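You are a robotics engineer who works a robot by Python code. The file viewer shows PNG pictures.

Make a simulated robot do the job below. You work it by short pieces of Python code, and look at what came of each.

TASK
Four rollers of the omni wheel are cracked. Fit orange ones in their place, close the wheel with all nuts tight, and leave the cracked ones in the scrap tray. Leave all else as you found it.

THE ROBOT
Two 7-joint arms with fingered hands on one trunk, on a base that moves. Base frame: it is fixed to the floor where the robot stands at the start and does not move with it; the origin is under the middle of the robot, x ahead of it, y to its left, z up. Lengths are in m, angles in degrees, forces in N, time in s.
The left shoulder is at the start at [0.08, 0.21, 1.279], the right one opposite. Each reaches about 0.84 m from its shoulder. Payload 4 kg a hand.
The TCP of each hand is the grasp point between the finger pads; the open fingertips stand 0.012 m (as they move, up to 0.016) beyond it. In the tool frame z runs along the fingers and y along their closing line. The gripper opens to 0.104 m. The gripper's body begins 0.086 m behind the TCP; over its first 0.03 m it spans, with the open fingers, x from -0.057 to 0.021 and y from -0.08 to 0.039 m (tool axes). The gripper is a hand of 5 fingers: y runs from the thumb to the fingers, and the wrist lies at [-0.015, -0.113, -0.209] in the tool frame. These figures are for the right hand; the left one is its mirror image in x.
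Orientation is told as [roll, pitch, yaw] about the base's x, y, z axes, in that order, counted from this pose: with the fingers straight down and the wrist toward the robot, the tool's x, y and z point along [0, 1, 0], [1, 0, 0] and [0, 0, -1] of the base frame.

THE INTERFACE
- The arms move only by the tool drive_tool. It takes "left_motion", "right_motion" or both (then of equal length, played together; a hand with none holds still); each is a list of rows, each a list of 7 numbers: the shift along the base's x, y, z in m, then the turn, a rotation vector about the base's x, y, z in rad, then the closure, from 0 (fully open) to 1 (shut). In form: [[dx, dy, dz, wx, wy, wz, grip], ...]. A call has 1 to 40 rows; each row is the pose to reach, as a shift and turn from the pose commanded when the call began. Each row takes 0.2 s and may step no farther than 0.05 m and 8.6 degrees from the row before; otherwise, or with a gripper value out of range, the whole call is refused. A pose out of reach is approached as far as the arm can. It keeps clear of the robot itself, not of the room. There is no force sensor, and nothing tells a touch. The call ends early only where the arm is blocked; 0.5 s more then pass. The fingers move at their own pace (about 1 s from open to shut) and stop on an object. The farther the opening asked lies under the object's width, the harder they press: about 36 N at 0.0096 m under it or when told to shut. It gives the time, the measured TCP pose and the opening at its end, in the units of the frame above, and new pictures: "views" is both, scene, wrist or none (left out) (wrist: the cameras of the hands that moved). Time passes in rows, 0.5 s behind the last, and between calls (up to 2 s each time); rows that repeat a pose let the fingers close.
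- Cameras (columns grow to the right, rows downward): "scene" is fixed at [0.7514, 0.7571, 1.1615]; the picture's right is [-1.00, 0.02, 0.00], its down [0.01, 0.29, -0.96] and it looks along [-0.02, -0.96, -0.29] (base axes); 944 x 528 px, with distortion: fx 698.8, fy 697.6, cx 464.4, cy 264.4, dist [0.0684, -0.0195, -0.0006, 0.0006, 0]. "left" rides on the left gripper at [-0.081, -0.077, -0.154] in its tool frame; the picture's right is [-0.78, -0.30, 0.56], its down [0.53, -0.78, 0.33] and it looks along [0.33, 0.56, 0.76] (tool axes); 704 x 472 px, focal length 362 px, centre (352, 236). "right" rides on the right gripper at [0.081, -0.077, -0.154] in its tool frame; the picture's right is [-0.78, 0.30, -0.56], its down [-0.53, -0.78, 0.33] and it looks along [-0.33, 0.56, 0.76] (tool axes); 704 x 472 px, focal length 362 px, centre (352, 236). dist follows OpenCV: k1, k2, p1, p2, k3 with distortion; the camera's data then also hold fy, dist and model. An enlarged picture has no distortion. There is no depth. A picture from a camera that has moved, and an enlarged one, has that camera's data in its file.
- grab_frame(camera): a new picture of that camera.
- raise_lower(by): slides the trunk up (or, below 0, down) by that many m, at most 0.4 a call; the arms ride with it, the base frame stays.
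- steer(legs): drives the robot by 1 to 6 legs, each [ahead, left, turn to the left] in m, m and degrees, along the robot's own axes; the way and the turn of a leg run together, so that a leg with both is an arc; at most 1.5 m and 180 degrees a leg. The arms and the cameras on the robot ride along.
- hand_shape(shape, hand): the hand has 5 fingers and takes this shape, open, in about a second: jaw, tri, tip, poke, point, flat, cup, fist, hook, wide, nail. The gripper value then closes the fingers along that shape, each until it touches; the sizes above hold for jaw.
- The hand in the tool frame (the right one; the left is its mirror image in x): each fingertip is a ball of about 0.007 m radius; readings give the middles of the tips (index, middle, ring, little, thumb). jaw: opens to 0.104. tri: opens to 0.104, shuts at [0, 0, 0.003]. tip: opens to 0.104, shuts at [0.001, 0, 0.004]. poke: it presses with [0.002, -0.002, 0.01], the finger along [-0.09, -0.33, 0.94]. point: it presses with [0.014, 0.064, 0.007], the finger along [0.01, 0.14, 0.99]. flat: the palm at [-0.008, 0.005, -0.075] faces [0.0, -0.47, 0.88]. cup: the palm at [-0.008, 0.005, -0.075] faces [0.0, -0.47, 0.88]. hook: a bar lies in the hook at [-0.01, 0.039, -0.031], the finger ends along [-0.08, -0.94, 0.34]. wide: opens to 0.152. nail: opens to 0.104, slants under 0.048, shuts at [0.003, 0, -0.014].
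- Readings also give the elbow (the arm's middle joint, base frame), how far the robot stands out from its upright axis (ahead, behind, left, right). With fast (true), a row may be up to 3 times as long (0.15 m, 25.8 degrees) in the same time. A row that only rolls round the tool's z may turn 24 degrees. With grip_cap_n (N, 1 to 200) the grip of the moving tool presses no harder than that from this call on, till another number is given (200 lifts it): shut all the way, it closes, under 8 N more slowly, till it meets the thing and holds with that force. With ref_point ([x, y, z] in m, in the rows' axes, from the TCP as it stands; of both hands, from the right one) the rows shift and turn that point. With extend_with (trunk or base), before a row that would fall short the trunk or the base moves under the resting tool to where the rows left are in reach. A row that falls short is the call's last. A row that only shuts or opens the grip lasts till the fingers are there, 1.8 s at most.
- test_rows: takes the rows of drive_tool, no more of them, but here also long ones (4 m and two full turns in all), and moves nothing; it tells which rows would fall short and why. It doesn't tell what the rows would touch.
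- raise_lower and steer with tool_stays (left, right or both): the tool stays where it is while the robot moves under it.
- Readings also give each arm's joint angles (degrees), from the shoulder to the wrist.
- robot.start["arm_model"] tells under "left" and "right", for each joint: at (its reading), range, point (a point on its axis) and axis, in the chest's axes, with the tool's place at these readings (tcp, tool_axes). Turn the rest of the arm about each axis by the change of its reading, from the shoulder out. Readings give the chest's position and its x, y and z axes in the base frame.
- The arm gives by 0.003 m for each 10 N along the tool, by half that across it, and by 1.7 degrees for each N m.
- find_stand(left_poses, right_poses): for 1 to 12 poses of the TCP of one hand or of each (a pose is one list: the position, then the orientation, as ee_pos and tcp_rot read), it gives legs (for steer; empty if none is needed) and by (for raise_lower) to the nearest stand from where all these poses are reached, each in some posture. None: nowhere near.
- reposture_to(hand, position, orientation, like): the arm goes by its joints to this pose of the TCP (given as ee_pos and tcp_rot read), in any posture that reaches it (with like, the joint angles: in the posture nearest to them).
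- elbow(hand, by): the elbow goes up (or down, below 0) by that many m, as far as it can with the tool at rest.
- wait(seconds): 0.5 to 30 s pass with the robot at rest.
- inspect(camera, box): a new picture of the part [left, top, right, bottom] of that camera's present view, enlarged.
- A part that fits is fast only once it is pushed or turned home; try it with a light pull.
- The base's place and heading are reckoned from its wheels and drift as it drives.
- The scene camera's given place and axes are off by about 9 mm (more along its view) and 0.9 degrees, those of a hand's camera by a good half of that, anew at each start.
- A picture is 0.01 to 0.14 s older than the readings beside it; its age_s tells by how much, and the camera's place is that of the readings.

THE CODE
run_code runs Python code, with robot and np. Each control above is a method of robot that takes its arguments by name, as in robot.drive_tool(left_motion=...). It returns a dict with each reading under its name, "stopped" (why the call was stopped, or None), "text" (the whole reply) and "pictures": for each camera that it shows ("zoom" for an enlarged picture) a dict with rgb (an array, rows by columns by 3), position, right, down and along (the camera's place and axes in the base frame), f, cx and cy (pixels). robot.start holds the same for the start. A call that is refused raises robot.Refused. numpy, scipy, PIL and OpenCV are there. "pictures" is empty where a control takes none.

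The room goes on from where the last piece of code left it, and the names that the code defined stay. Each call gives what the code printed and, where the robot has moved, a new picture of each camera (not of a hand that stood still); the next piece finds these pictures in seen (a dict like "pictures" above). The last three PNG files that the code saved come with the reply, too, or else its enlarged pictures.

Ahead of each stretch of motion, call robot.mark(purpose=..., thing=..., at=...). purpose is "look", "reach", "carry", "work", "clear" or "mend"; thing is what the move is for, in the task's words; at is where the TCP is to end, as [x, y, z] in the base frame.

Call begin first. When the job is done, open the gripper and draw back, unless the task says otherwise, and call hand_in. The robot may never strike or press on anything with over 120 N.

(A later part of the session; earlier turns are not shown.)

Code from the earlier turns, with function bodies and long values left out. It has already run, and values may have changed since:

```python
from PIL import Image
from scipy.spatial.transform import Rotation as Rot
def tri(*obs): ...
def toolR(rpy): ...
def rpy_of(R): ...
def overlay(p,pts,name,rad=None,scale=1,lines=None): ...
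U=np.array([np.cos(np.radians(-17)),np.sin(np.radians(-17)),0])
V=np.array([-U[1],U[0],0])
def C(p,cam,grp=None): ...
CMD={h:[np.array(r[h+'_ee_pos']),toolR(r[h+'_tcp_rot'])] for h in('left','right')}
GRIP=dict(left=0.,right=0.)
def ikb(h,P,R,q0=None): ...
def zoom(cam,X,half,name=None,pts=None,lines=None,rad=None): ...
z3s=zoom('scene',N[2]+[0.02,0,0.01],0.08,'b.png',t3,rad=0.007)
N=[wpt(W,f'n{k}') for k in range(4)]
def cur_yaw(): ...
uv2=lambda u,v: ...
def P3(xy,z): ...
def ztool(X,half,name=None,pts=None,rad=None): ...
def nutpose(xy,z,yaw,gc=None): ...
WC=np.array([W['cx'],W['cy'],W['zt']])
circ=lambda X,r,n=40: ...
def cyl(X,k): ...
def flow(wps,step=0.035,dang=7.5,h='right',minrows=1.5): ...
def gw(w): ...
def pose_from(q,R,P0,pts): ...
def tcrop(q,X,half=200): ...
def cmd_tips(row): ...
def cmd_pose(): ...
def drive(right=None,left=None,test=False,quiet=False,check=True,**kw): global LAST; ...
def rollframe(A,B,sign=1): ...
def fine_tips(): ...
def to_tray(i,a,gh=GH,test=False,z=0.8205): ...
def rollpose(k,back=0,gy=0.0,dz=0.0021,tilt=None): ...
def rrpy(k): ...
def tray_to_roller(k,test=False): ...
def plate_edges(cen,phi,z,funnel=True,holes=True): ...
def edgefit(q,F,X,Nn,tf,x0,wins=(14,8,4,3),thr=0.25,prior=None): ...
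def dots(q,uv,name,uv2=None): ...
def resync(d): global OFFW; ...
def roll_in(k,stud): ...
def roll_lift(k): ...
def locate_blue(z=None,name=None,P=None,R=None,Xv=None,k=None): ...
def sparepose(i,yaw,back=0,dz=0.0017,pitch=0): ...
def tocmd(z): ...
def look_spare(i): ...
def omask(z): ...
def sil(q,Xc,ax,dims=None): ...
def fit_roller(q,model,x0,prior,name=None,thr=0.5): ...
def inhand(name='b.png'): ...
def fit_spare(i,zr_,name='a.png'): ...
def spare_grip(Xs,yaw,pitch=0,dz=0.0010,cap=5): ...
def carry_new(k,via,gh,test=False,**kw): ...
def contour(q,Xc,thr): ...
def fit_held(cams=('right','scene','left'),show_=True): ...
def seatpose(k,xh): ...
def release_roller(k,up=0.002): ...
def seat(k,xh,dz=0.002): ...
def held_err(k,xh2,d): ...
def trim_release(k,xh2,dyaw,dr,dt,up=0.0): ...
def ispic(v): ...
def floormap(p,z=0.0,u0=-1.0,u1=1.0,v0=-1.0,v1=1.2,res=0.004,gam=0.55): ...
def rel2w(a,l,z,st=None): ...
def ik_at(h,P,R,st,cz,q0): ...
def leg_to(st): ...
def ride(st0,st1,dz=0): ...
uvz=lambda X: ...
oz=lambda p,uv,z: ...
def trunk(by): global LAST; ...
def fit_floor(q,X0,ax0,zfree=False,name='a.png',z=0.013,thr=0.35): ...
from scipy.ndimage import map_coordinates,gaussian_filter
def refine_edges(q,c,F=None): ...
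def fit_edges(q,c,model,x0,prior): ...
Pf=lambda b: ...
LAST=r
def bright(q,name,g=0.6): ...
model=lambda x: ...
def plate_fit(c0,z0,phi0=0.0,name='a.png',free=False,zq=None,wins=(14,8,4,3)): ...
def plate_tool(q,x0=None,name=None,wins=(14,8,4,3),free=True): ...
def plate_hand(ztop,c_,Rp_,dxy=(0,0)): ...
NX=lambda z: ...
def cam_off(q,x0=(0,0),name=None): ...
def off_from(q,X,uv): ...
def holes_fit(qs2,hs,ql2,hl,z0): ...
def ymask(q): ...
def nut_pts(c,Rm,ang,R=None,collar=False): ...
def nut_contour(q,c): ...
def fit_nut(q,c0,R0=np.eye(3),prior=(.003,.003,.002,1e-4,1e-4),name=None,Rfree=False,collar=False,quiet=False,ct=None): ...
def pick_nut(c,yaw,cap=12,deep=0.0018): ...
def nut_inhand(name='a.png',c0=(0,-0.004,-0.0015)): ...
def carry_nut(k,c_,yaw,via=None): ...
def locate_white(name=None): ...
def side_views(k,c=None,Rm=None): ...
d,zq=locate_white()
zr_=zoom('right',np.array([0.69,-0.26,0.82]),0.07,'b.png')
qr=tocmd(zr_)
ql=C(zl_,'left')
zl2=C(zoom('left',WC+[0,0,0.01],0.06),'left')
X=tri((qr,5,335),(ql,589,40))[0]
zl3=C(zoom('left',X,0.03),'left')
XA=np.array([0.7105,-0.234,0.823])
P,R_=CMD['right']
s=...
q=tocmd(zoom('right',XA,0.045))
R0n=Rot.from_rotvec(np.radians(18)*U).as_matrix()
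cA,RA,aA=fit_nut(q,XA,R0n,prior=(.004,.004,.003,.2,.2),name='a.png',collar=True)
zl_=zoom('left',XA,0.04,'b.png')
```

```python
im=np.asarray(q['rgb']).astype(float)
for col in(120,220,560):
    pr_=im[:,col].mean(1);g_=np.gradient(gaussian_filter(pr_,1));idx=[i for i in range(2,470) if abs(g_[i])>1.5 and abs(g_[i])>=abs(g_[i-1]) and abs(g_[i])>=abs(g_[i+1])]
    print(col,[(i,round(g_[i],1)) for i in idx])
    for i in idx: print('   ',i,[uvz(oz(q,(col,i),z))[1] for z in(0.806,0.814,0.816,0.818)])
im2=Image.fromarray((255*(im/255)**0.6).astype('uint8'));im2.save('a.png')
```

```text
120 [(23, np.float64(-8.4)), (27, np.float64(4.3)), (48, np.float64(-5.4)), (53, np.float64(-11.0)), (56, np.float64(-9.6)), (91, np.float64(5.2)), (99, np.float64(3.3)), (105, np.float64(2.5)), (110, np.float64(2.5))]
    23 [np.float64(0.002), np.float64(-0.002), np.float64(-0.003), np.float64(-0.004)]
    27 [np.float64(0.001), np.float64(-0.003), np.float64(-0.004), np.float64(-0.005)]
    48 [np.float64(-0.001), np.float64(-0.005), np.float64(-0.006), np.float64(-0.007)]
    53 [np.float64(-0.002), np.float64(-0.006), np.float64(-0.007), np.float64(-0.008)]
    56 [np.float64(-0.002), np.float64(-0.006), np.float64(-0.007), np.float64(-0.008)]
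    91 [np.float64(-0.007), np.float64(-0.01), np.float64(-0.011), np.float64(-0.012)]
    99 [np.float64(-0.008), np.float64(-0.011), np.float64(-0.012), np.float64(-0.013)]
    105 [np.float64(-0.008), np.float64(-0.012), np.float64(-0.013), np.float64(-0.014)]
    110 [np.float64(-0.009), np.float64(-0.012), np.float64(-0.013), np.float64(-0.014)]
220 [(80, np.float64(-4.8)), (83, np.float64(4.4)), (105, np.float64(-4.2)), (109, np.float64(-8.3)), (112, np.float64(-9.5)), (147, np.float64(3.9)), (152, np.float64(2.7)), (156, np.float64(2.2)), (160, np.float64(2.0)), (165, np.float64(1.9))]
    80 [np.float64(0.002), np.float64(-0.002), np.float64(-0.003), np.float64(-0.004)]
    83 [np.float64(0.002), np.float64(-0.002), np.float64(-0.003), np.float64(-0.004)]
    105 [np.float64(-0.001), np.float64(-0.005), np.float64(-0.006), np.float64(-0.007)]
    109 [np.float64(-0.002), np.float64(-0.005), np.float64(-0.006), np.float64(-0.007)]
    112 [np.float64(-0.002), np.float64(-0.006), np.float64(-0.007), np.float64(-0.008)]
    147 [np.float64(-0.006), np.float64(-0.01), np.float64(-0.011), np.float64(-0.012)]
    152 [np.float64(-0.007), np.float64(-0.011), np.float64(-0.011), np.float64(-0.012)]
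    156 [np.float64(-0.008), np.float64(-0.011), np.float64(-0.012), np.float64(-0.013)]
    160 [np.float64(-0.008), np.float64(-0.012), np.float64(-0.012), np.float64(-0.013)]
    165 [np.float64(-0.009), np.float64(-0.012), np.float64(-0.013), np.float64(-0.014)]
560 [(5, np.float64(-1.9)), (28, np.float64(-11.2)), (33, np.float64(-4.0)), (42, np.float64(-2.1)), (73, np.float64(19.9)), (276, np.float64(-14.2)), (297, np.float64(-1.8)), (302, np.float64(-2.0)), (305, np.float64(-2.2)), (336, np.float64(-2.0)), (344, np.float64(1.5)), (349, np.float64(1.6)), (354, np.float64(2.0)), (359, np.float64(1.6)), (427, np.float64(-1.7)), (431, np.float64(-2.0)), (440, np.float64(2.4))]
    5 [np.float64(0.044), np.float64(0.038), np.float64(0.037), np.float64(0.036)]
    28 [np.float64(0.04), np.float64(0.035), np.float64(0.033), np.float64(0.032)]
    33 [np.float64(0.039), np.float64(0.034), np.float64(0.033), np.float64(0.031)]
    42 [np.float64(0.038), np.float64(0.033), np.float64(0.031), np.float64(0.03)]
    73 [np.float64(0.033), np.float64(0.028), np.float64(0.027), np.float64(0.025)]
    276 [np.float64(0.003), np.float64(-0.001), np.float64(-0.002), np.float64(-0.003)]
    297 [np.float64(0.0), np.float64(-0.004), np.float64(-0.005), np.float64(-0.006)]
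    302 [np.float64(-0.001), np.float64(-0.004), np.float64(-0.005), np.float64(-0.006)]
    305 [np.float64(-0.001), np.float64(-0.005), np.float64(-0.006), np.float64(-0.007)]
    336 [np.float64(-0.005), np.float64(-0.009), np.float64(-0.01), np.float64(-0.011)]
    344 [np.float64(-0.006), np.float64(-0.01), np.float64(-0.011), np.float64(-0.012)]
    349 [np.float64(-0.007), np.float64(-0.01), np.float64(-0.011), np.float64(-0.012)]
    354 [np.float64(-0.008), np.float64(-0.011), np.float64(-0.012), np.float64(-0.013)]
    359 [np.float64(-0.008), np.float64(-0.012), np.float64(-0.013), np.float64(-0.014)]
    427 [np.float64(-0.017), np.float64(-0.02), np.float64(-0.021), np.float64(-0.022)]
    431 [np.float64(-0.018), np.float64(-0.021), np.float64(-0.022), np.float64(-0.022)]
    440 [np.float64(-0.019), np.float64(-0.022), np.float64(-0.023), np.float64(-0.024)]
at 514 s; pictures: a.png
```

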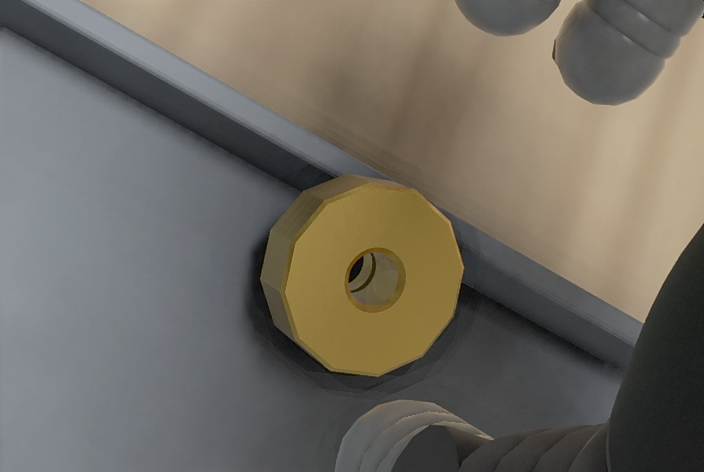

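```python
def lean_pose(c,lean,back,yaw=163,top=0.0008):
    Rg=Rot.from_rotvec(np.radians(lean)*U).as_matrix()@toolR([0,0,yaw]);return c-Rg@np.array([0,0.002,back-top]),Rg
Pg,Rg=lean_pose(cA,29,0.018);print(Rg[:,2]@V,rpy_of(Rg),ikb('right',Pg,Rg))
ag=rpy_of(Rg);P,R_=CMD['right']
s=flow([(P*0.5+Pg*0.5+[0,0,0.004],[ag[0]*0.4,ag[1]*0.4,125],gw(0.04)),(Pg,ag,gw(0.037))],dang=7.5)
drive(right=s+[lean_pose(cA,29,0)+(0.6,)],test=True)
drive(right=s)
q=tocmd(zoom('right',cA,0.045));cA,RA,aA=fit_nut(q,cA,RA,prior=(.003,.003,.002,.08,.08),name='a.png',collar=True);print(uvz(cA),RA[:,2]@U,RA[:,2]@V)
zl_=zoom('left',XA,0.04,'b.png')
```

```text
0.484809620246337 [-29.   0. 163.] (array([  34.,   53.,  -77.,   48.,   91., -102., -168.]), False, array([ 0.502, -0.405,  1.095]), array([ 0.792, -0.363,  1.028]))
every row is in reach
right fingertips at the last pose, as now bent (base frame): [[0.684, -0.234, 0.815], [0.688, -0.22, 0.823], [0.719, -0.244, 0.884], [0.722, -0.238, 0.895], [0.745, -0.245, 0.82]]
t 517.5 right [0.713, -0.2454, 0.8376] [-29.4, 0.1, 163.4] w 0.0382 err mm [ 3.8 -0.1 -0.3] deg [ 0.4 -0.2  0.4] stopped None
   tips [0.0092, 0.0257, 0.0044] [-0.0086, 0.0257, 0.0043] [-0.0003, -0.0273, 0.003] q [34.3, 61.4, -94.6, 48.6, 108.4, -94.7, -170.2] elb [0.5218, -0.4258, 1.1339] chest z 1.2768
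nut [ 0.7094 -0.2368  0.8211] tilt [ 0.2 -2.2] corner at 16.4 R 0.0124 220 245 rms 0.49
[ 0.748 -0.019  0.821] 0.005094392867351467 -0.3980584800794284
at 518 s; pictures: scene, right, a.png, b.png
```

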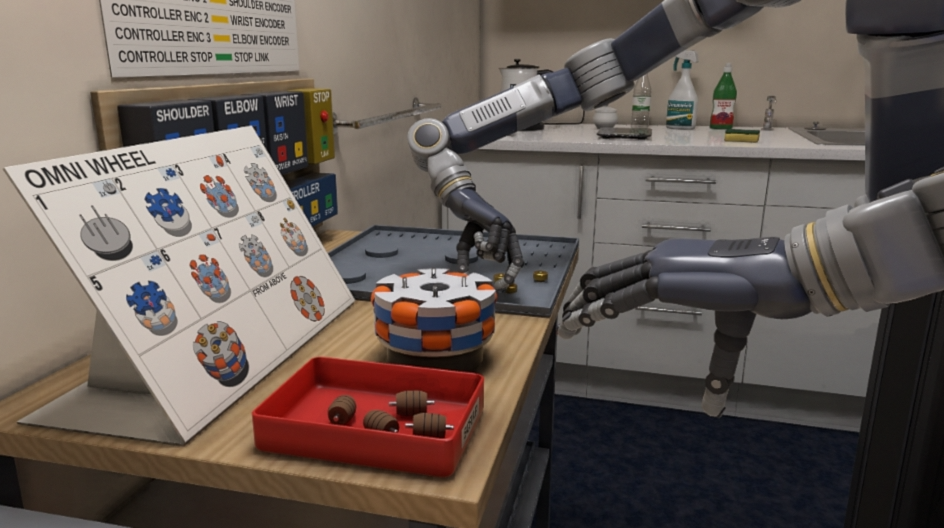

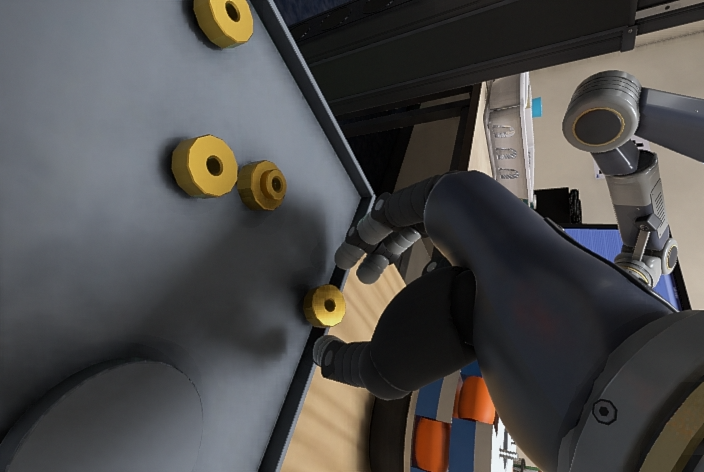

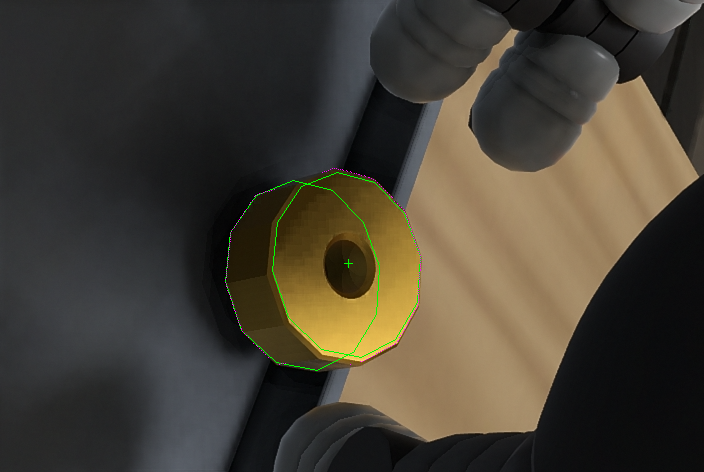

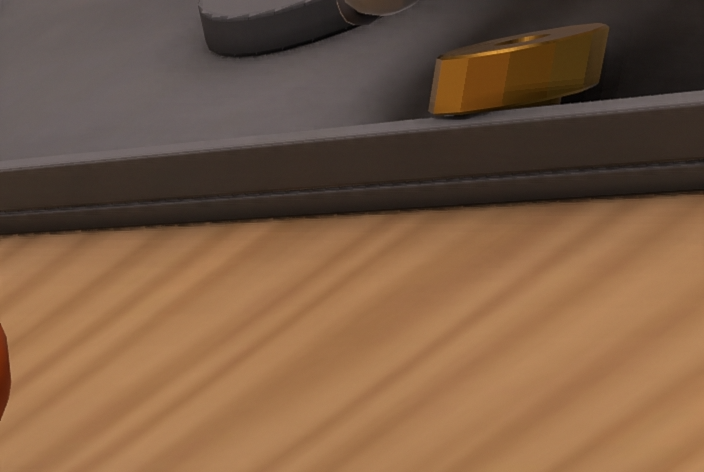

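```python
cA=np.array([0.7095,-0.2368,0.8217]);g=GRIP['right'];WN=0.0158
s=[lean_pose(cA,29,b)+(g,) for b in(0.011,0.004,0)]+[lean_pose(cA,29,0)+(gw(WN),)]
drive(right=s,grip_cap_n=8)
def nut_inhand(name='a.png',c0=(0,0.002,-0.0015),tilt=0.06):
    qt=ztool([0,0,0.002],0.04);c,Rm,a=fit_nut(qt,np.array(c0),np.diag([1.,-1,-1]),prior=(.002,.002,.002,tilt,tilt),name=name);return c,Rm,a
c_,Rm_,a_=nut_inhand(tilt=0.15)
zl_=zoom('left',XA,0.04,'b.png')
```

```text
t 519.7 right [0.7145, -0.2372, 0.8237] [-29.3, 0.1, 163.3] w 0.0199 err mm [ 3.  -0.2  2.7] deg [ 0.3 -0.2  0.3] stopped None
   tips [0.0081, 0.0167, 0.0048] [-0.0084, 0.0167, 0.0027] [-0.0006, -0.0159, 0.0032] q [31.9, 59.8, -94.2, 45.4, 107.7, -93.6, -171.5] elb [0.526, -0.4129, 1.1275] chest z 1.2768
nut [-0.      0.0022  0.0008] tilt [ 0.6 -5.5] corner at 7.8 R 0.0124 203 217 rms 0.46
at 520 s; pictures: scene, right, a.png, b.png
```

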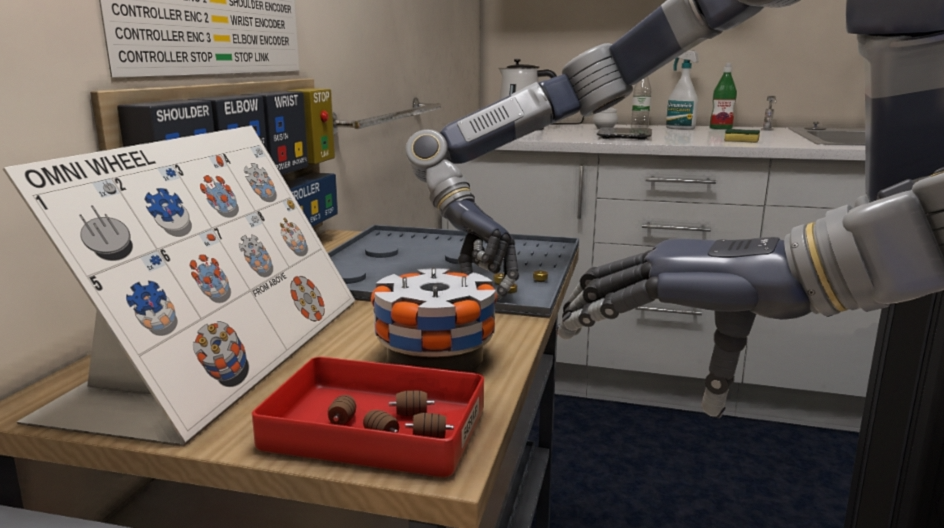

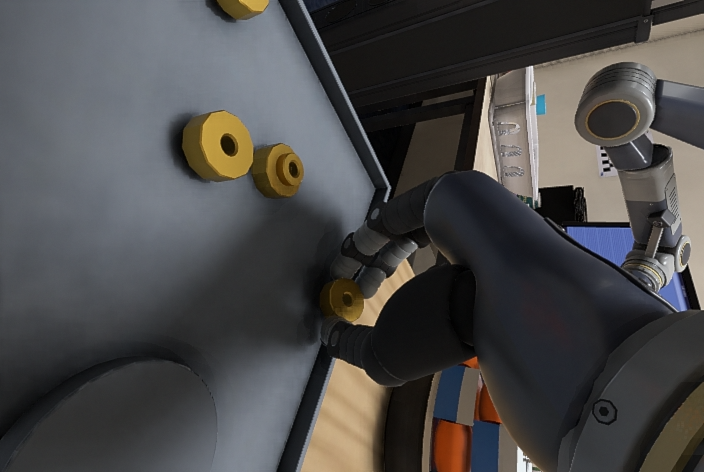

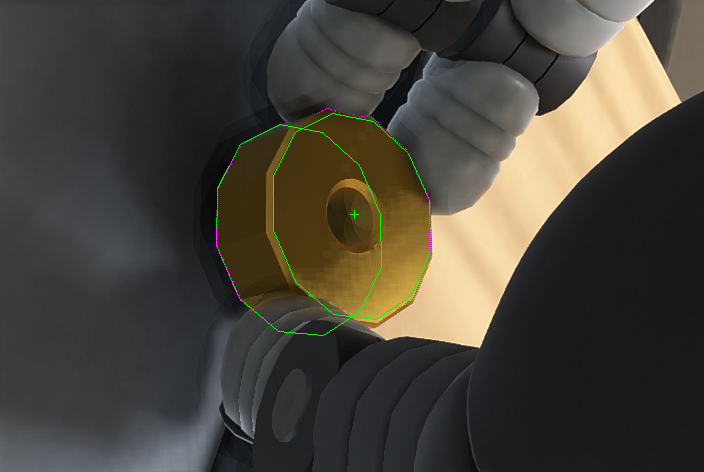

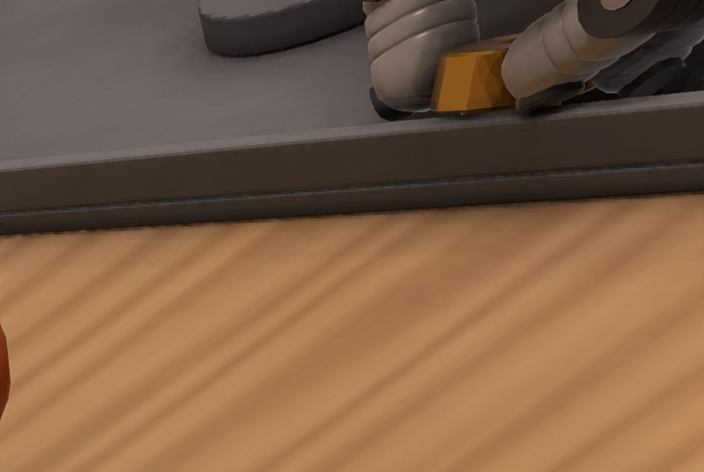

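```python
def upright_hand(Rm_,yaw):
    R0_=toolR([0,0,yaw]);ax=R0_@Rm_[:,2];w=np.cross(ax,[0,0,1.]);return Rot.from_rotvec(w/max(np.linalg.norm(w),1e-9)*np.arcsin(np.linalg.norm(w))).as_matrix()@R0_
P,R_=CMD['right'];g=GRIP['right'];cw=P+R_@c_;print(uvz(cw))
Rt=upright_hand(Rm_,146);ct=P3(uv2(0.748,-0.046),0.8205)
from scipy.spatial.transform import Slerp
sl=Slerp([0,1],Rot.from_matrix([R_,Rt]))
def np_(c,f):Rr=sl(f).as_matrix();return (c-Rr@c_,Rr,g)
s=[np_(cw+[0,0,0.003]-0.001*V,0),np_(cw+[0,0,0.005]-0.006*V,0.08),np_(cw+[0,0,0.0055]-0.013*V,0.3),np_(cw+[0,0,0.005]-0.020*V,0.55),np_(ct+[0,0,0.004]+0.002*V,0.8),np_(ct+[0,0,0.002],1),np_(ct,1)]
drive(right=s)
c_,Rm_,a_=nut_inhand(tilt=0.15)
zl_=zoom('left',ct,0.04,'b.png')
```

```text
[ 0.748 -0.018  0.82 ]
t 521.4 right [0.7065, -0.2655, 0.8225] [-5.3, -0.8, 146.4] w 0.0191 err mm [ 2.8 -1.5  1.2] deg [-0.1  0.2  0.4] stopped None
   tips [0.0081, 0.0167, 0.0048] [-0.009, 0.0164, 0.0043] [-0.0006, -0.0159, 0.0032] q [30.6, 63.1, -98.5, 49.3, 103.8, -90.9, -140.2] elb [0.5342, -0.4166, 1.1435] chest z 1.2782
nut [ 0.0003  0.0019 -0.    ] tilt [ 1.3 -7.1] corner at 8.3 R 0.0124 186 219 rms 0.38
at 521 s; pictures: scene, right, a.png, b.png
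```

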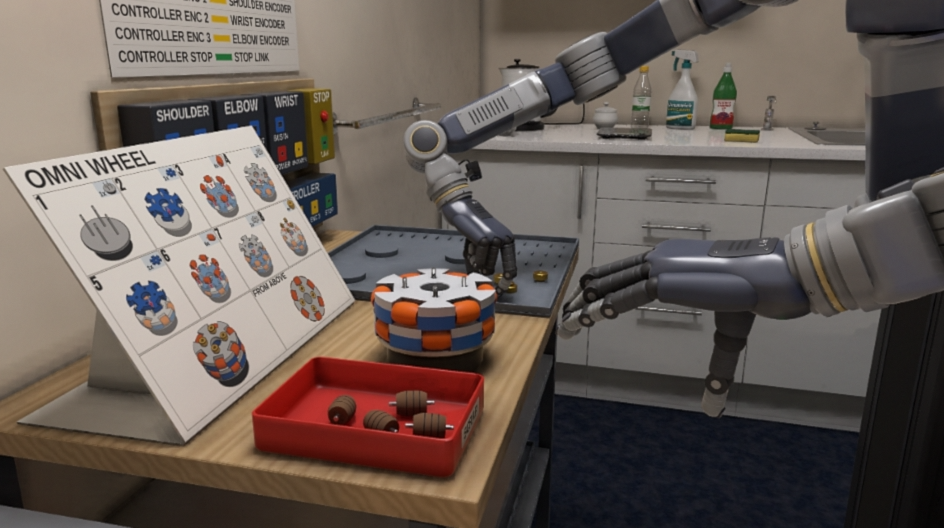

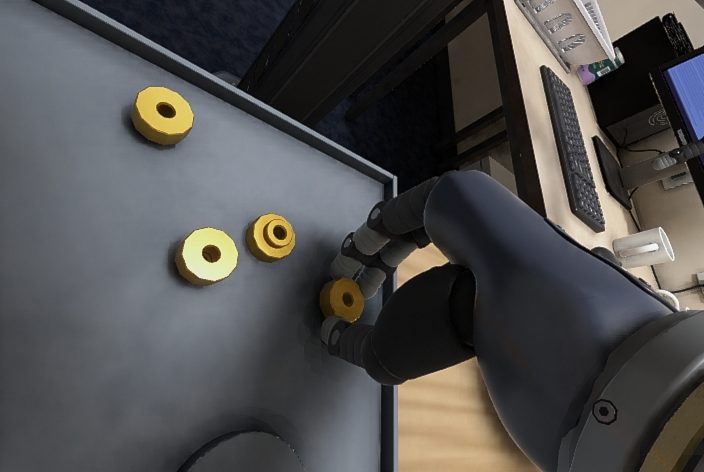

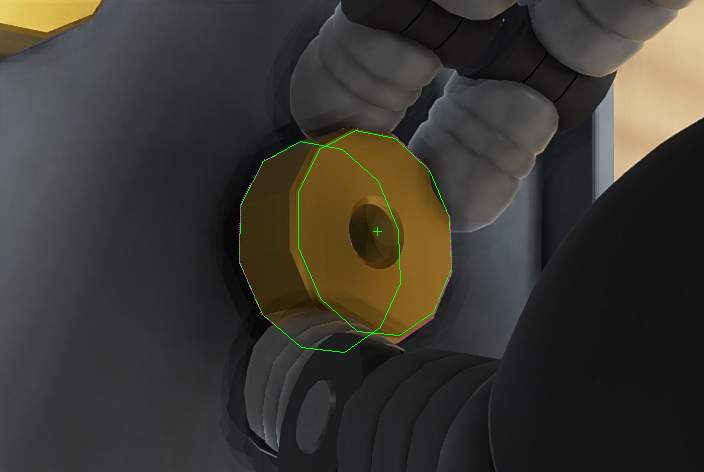

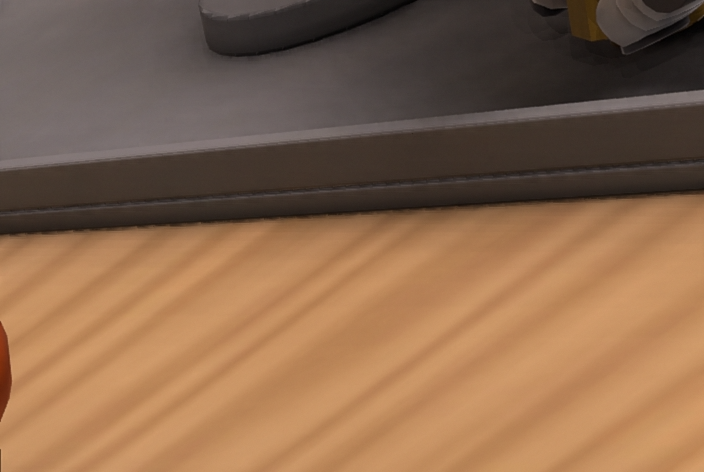

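```python
P,R_=CMD['right'];cw=P+R_@c_;GP=np.array([0,0.002,0])
Pg,Rg=nutpose(cw,cw[2]-0.001,139.5,GP)
drive(right=[(P,R_,gw(0.028)),(Pg,Rg,gw(0.028))])
c_,Rm_,a_=nut_inhand(tilt=0.01)
```

```text
t 522.9 right [0.7075, -0.2646, 0.8208] [0.1, -0.1, 139.8] w 0.0292 err mm [ 4.  -0.1  0.5] deg [-0.   0.1  0.3] stopped None
   tips [0.0091, 0.0212, 0.0038] [-0.009, 0.0209, 0.0044] [0.0002, -0.0222, 0.0024] q [29.6, 63.1, -98.5, 48.7, 103.4, -90.2, -131.4] elb [0.5354, -0.4128, 1.1461] chest z 1.2782
nut [ 0.0002  0.0013 -0.0008] tilt [ 0.6 -0.4] corner at 16.1 R 0.0124 250 255 rms 0.26
at 523 s; pictures: scene, right, a.png
```

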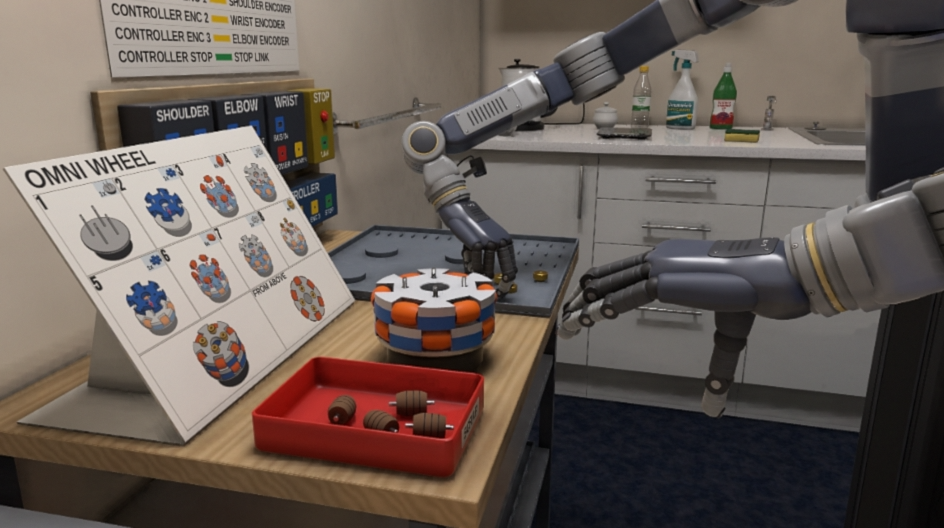

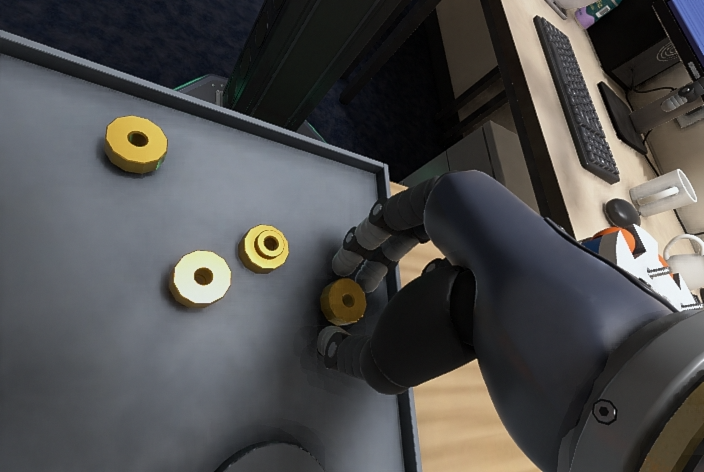

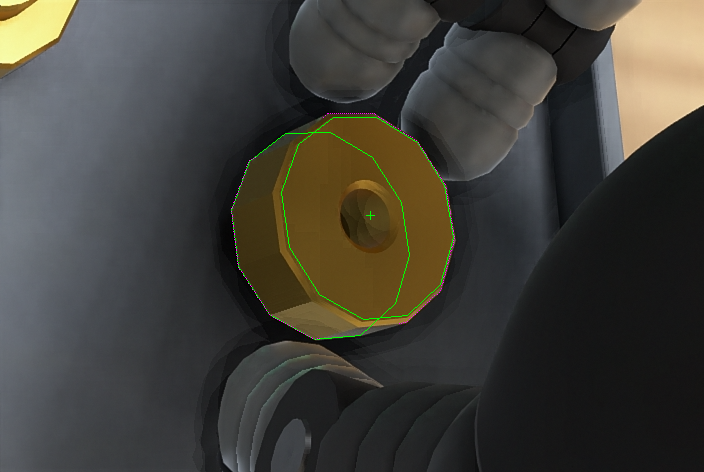

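```python
P,R_=CMD['right'];Pg=P+R_@(c_-np.array([0,0.002,-0.0019]));g=GRIP['right']
robot.mark(purpose='carry',thing='nut',at=list(map(float,N[3])))
drive(right=[(Pg,R_,g),(Pg,R_,gw(WN))],grip_cap_n=8)
c_,Rm_,a_=nut_inhand()
drive(right=[(Pg+[0,0,h],R_,gw(WN)) for h in(0.003,0.008,0.014)])
c_,Rm_,a_=nut_inhand()
```

```text
t 524.2 right [0.7062, -0.2665, 0.8203] [0.0, -0.2, 139.9] w 0.0204 err mm [ 2.4 -1.4  1.1] deg [0.1 0.2 0.4] stopped None
   tips [0.0068, 0.0177, 0.0035] [-0.0091, 0.017, 0.0041] [0.0001, -0.0173, 0.003] q [29.7, 63.0, -98.4, 48.7, 103.3, -90.1, -131.7] elb [0.539, -0.4138, 1.1482] chest z 1.2782
nut [-0.0001  0.001  -0.0013] tilt [-0.5 -0.6] corner at 15.1 R 0.0124 215 251 rms 0.43
t 525.3 right [0.7063, -0.2646, 0.8339] [-0.1, -0.1, 140.0] w 0.0193 err mm [2.5 0.5 0.7] deg [0.1 0.  0.5] stopped None
   tips [0.009, 0.0169, 0.0035] [-0.0096, 0.0159, 0.0038] [0.0002, -0.0157, 0.0031] q [30.7, 64.9, -99.3, 51.3, 104.9, -90.5, -130.1] elb [0.5368, -0.423, 1.1535] chest z 1.2787
nut [-0.0004  0.0014 -0.001 ] tilt [ 0.3 -1.7] corner at 15.2 R 0.0124 213 239 rms 0.45
at 525 s; pictures: scene, right, a.png
```

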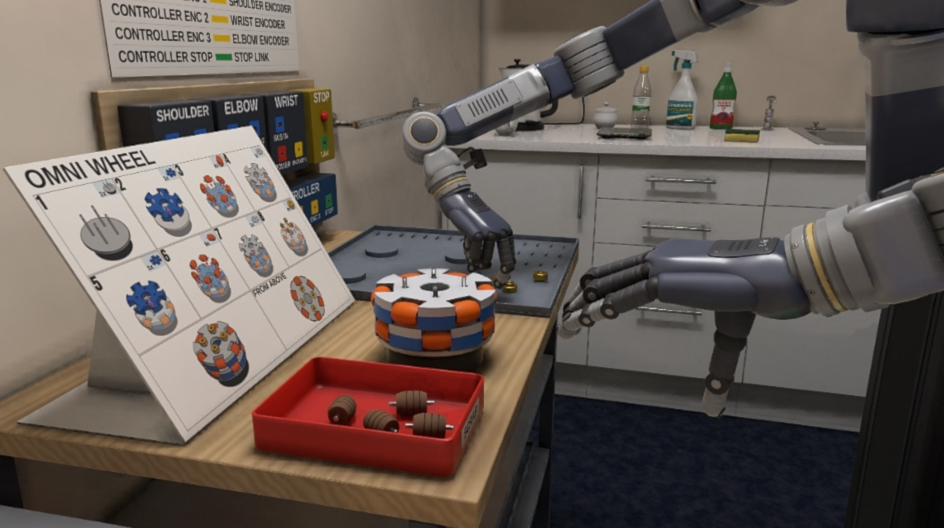

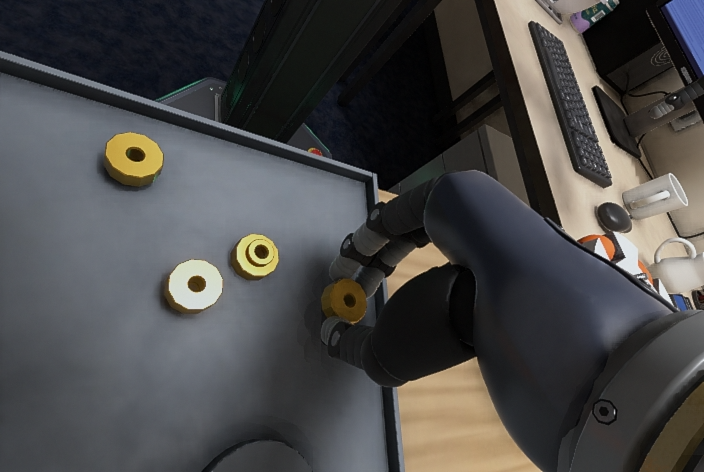

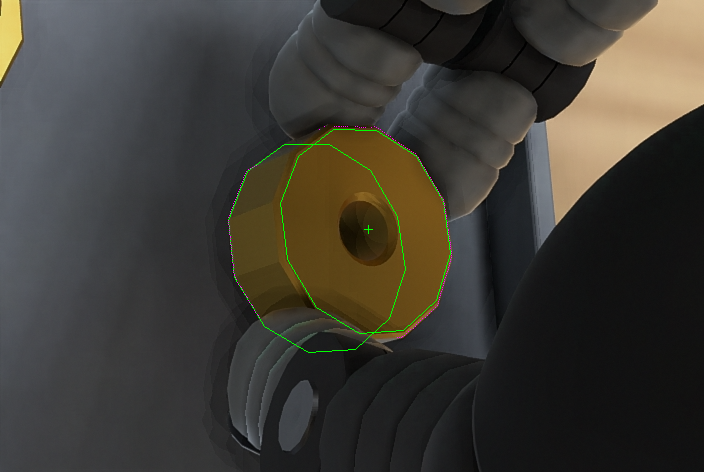

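```python
def carry_nut(k,c_,yaw,lift=True):
    g=GRIP['right'];Rg=toolR([0,0,yaw]);Pe=P3(N[k][:2],0.9275)-Rg@c_;P,R_=CMD['right'];y0=cur_yaw();y0+=360*round((yaw-y0)/360)
    robot.mark(purpose='carry',thing='nut',at=list(map(float,Pe-[0,0,0.012])))
    d=Pe-P;d[2]=0;L=np.linalg.norm(d);u=d/L;fy=lambda f:[0,0,y0+(yaw-y0)*f]
    Pw=P3((WC-0.115*u)[:2],0);Pw=P+u*((Pw-P)@u);Pw[2]=0.920
    s=flow([(P+0.006*u+[0,0,0.018],fy(0.05),g),(Pw,fy(0.65),g),(Pe-0.018*u+[0,0,0.008],fy(0.97),g),(Pe,fy(1),g)],step=0.026,dang=7)
    return drive(right=s)
def over_stud(k):
    global c_,Rm_,a_,d
    c_,Rm_,a_=nut_inhand()
    d,zq=locate_white()
    P,R_=CMD['right'];cw=P+d+R_@c_;Rw=R_@Rm_;bot=cw-0.015*Rw[:,2]
    print('nut bottom - stud top mm',((bot-P3(N[k][:2],0.9085))*1000).round(2),'axis',Rw[:,2].round(3))
    zs,zl=side_views(k)
    L=[circ(P3(N[k][:2],0.9085),0.002),circ(bot,0.0075),circ(cw,0.012)]
    overlay(zs,None,'b.png',lines=L);overlay(zl,None,'c.png',lines=L);return zs,zl
carry_nut(3,c_,141)
zs,zl=over_stud(3)
```

```text
t 528.9 right [0.784, -0.0895, 0.9275] [0.0, 0.1, 141.4] w 0.019 err mm [ 2.  -0.8  1. ] deg [-0.1 -0.1  0.4] stopped None
   tips [0.009, 0.0169, 0.0035] [-0.0096, 0.0159, 0.0038] [-0.0009, -0.0161, 0.0023] q [-0.5, 74.2, -88.2, 34.8, 112.4, -94.8, -117.4] elb [0.6265, -0.2968, 1.1975] chest z 1.2785
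nut [-0.0005  0.0015 -0.0007] tilt [1.6 1.1] corner at 16.2 R 0.0124 138 184 rms 0.39
plate [ 0.7785 -0.0515  0.895 ] yaw -0.86 tilt [0. 0.] 92 94 rms 0.30
hand true-cmd [-0.16 -0.09  0.84]
nut bottom - stud top mm [0.37 0.04 4.59] axis [-0.034  0.004  0.999]
at 529 s; pictures: scene, right, a.png, b.png, c.png
```

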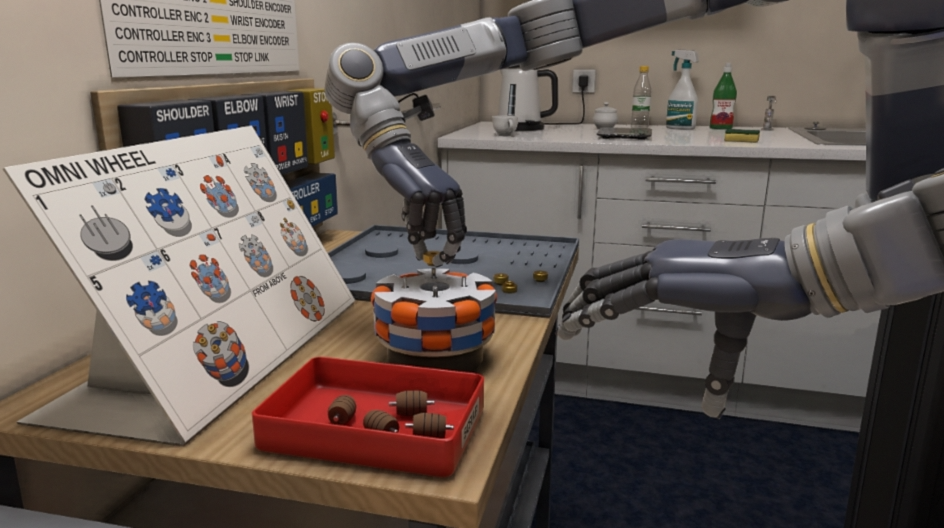

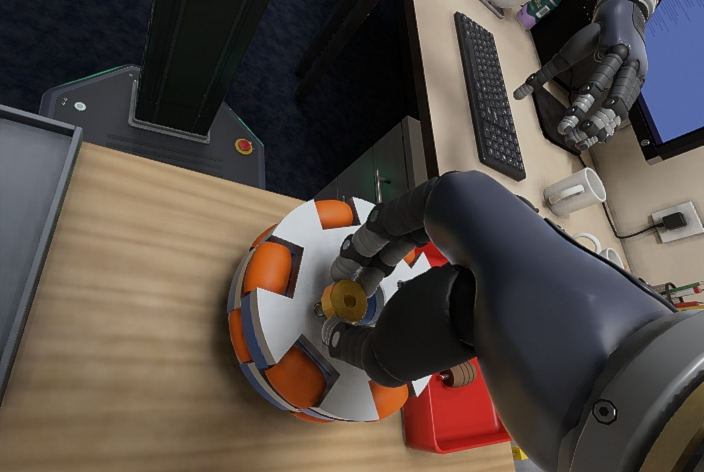

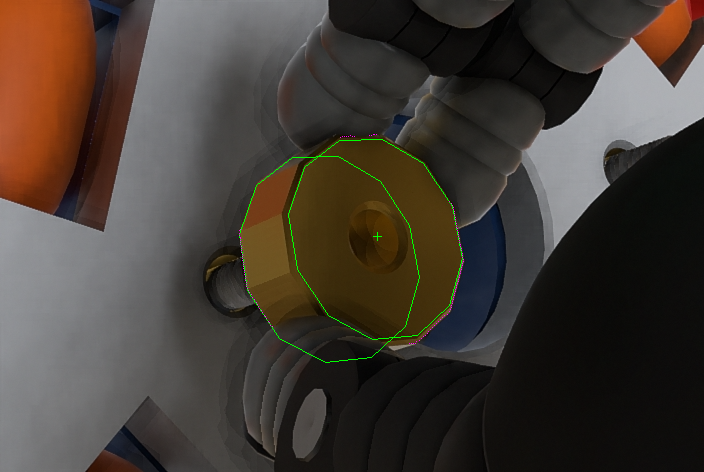

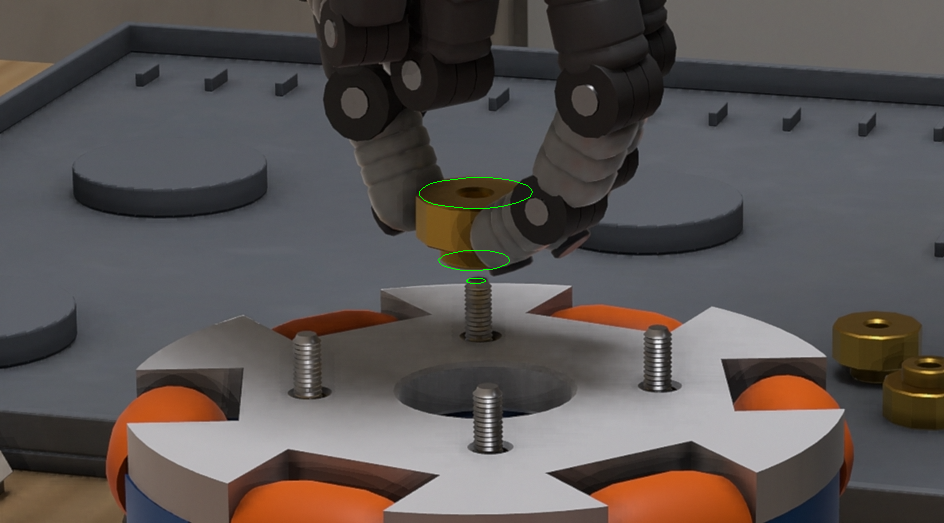

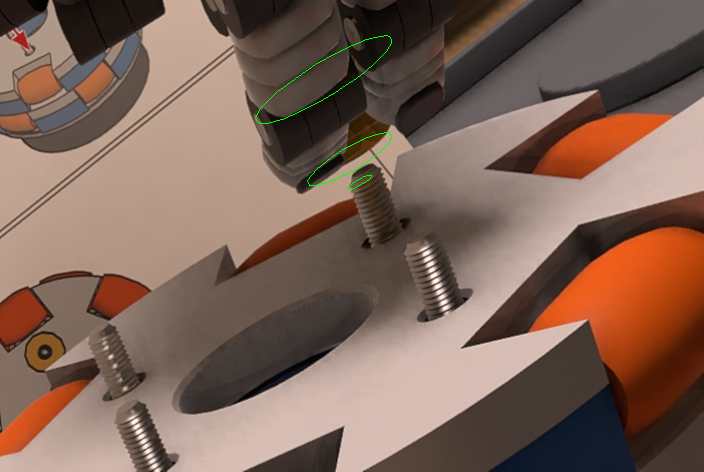

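```python
resync(d)
def lower_nut(k,c_,Rm_,ztop=0.9143,dxy=(0,0)):
    P,R_=CMD['right'];g=GRIP['right'];mid=c_-0.006*Rm_[:,2];Pe=P3(N[k][:2]+np.array(dxy),0)-R_@np.r_[mid[:2],0];Pe[2]=ztop+c_[2]
    s=[(P3(Pe,z+c_[2]),R_,g) for z in(0.9255,0.9235,0.921,0.918,0.9158,ztop)]
    return drive(right=s)
lower_nut(3,c_,Rm_,dxy=(-0.0002,0))
zs,zl=over_stud(3)
```

```text
t 530.3 right [0.7851, -0.0887, 0.9135] [0.1, 0.0, 141.4] w 0.0194 err mm [ 3.5  0.2 -0.1] deg [-0.1  0.1  0.4] stopped None
   tips [0.009, 0.0169, 0.0035] [-0.0096, 0.0159, 0.0038] [0.0003, -0.0163, 0.0018] q [-1.4, 72.8, -88.1, 32.8, 111.6, -94.2, -118.9] elb [0.6246, -0.2894, 1.1895] chest z 1.2786
nut [ 0.0002  0.001  -0.0017] tilt [0.3 0.1] corner at 14.8 R 0.0124 201 241 rms 0.39
plate [ 0.7786 -0.0515  0.8958] yaw -0.85 tilt [ 0. -0.] 93 95 rms 0.33
hand true-cmd [-0.17 -0.07  0.07]
nut bottom - stud top mm [-0.54 -0.96 -8.11] axis [-0.005  0.001  1.   ]
at 530 s; pictures: scene, right, a.png, b.png, c.png
```

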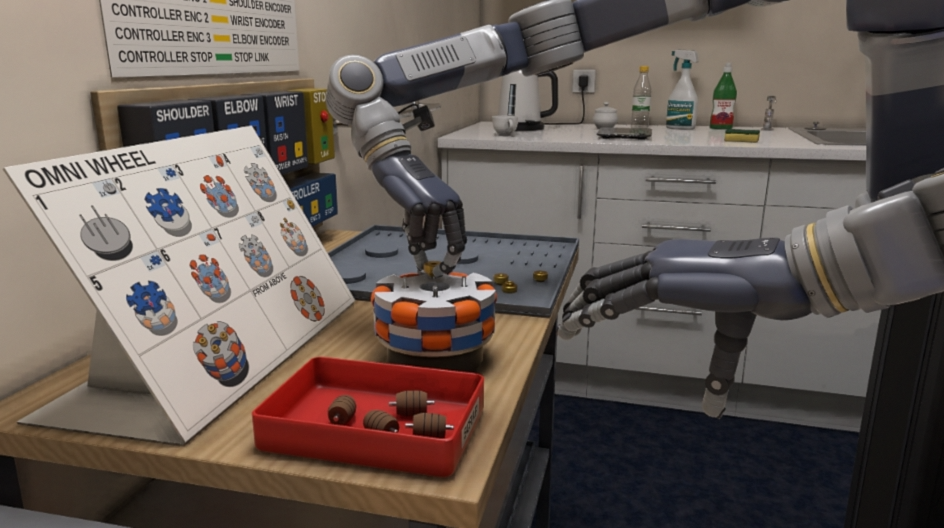

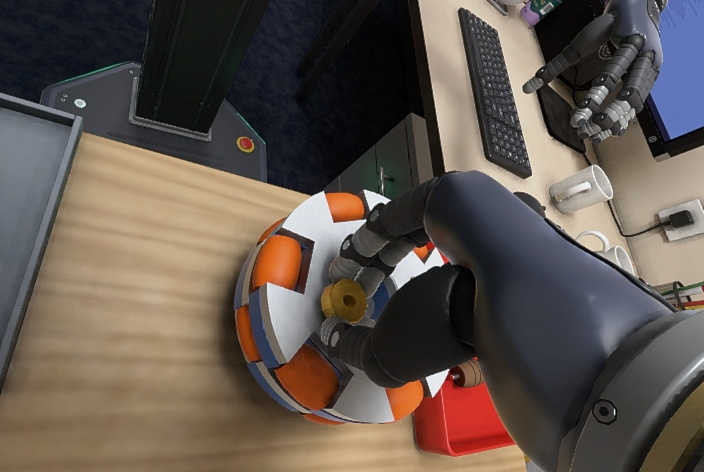

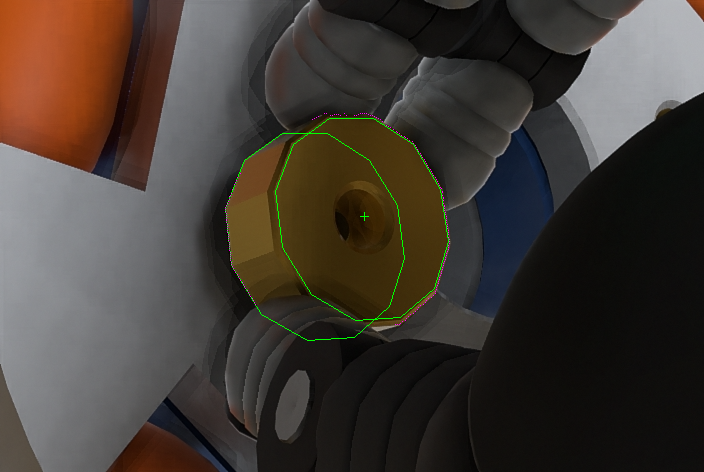

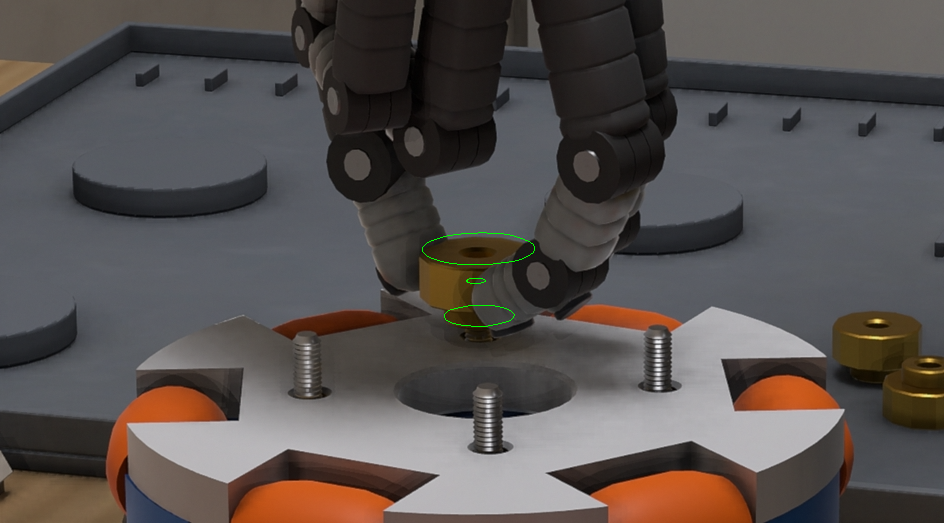

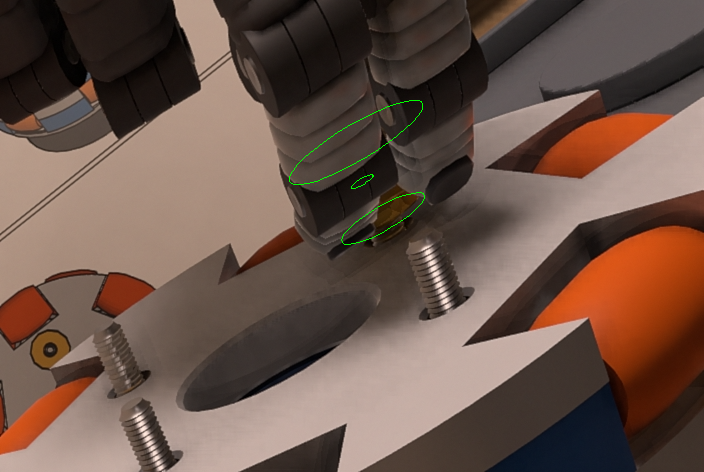

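```python
GS=np.array([0,0.0013,0])
def turn2(k,z0,z1,y0,y1,g,step=18,gc=None):
    n=int(np.ceil(abs(y1-y0)/step))+1;w=np.ones(n);w[0]=w[-1]=0.5;s=np.cumsum(w)/w.sum()
    return [(*nutpose(N[k],z0+(z1-z0)*f,y0+(y1-y0)*f,GS if gc is None else gc),g) for f in s]
ZS0=zoom('scene',WC+[0,0,0.01],0.05)
def scene_nut(k,z0,name=None,zs=None):
    zs=zs or C(zoom('scene',WC+[0,0,0.01],0.05),'scene');ax=np.array(zs['right'])
    c,Rm,a=fit_nut(zs,P3(N[k][:2],z0),prior=(.0005,1e-5,.003,1e-4,1e-4),name=name,quiet=True);return c[2],a
ZREF=[scene_nut(k,0.9107,zs=C(z3s,'scene')) for k in range(4)];print(ZREF)
def state(k,z0,name='a.png'):
    qt=tocmd(zoom('right',P3(N[k][:2],z0),0.035));P,R_=CMD['right']
    c,Rm,a=fit_nut(qt,P3(N[k][:2],z0),prior=(.0015,.0015,.0015,.01,.01),name=name,quiet=True)
    zs_,as_=scene_nut(k,z0,'b.png')
    print('nut in tool',(R_.T@(c-P)*1000).round(1),'corner(base) %.1f'%a,'| scene: over tight %.2f mm'%((zs_-ZREF[k][0])*1000),'corner %.1f'%as_);return a,zs_-ZREF[k][0]
state(3,0.915)
robot.mark(purpose='work',thing='nut',at=list(map(float,N[3])))
z=CMD['right'][0][2]
drive(right=turn2(3,z,z-0.0010,141,-110,GRIP['right']))
state(3,0.9145)
```

```text
[(np.float64(0.9110035021555339), np.float64(3.7282992696381103)), (np.float64(0.9109346774247338), np.float64(2.1255579979708026)), (np.float64(0.9109370155620106), np.float64(0.22724966988204148)), (np.float64(0.9109774571471466), np.float64(4.245543898053836))]
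nut in tool [ 0.3  0.9 -1.9] corner(base) 5.8 | scene: over tight 4.01 mm corner 5.0
t 533.9 right [0.7862, -0.0879, 0.9139] [0.7, 0.0, -109.6] w 0.0195 err mm [ 4.6 -1.6  1.3] deg [-0.2 -0.7  0.4] stopped None
   tips [0.009, 0.0169, 0.0035] [-0.0095, 0.0173, 0.0045] [-0.0022, -0.0161, 0.0015] q [-18.1, 67.4, -76.4, 40.6, 49.7, -115.1, 155.4] elb [0.6198, -0.2098, 1.1586] chest z 1.2798
nut in tool [-1.   1.3 -2.1] corner(base) 0.9 | scene: over tight 3.32 mm corner 30.0
at 534 s; pictures: scene, right, a.png, b.png
```

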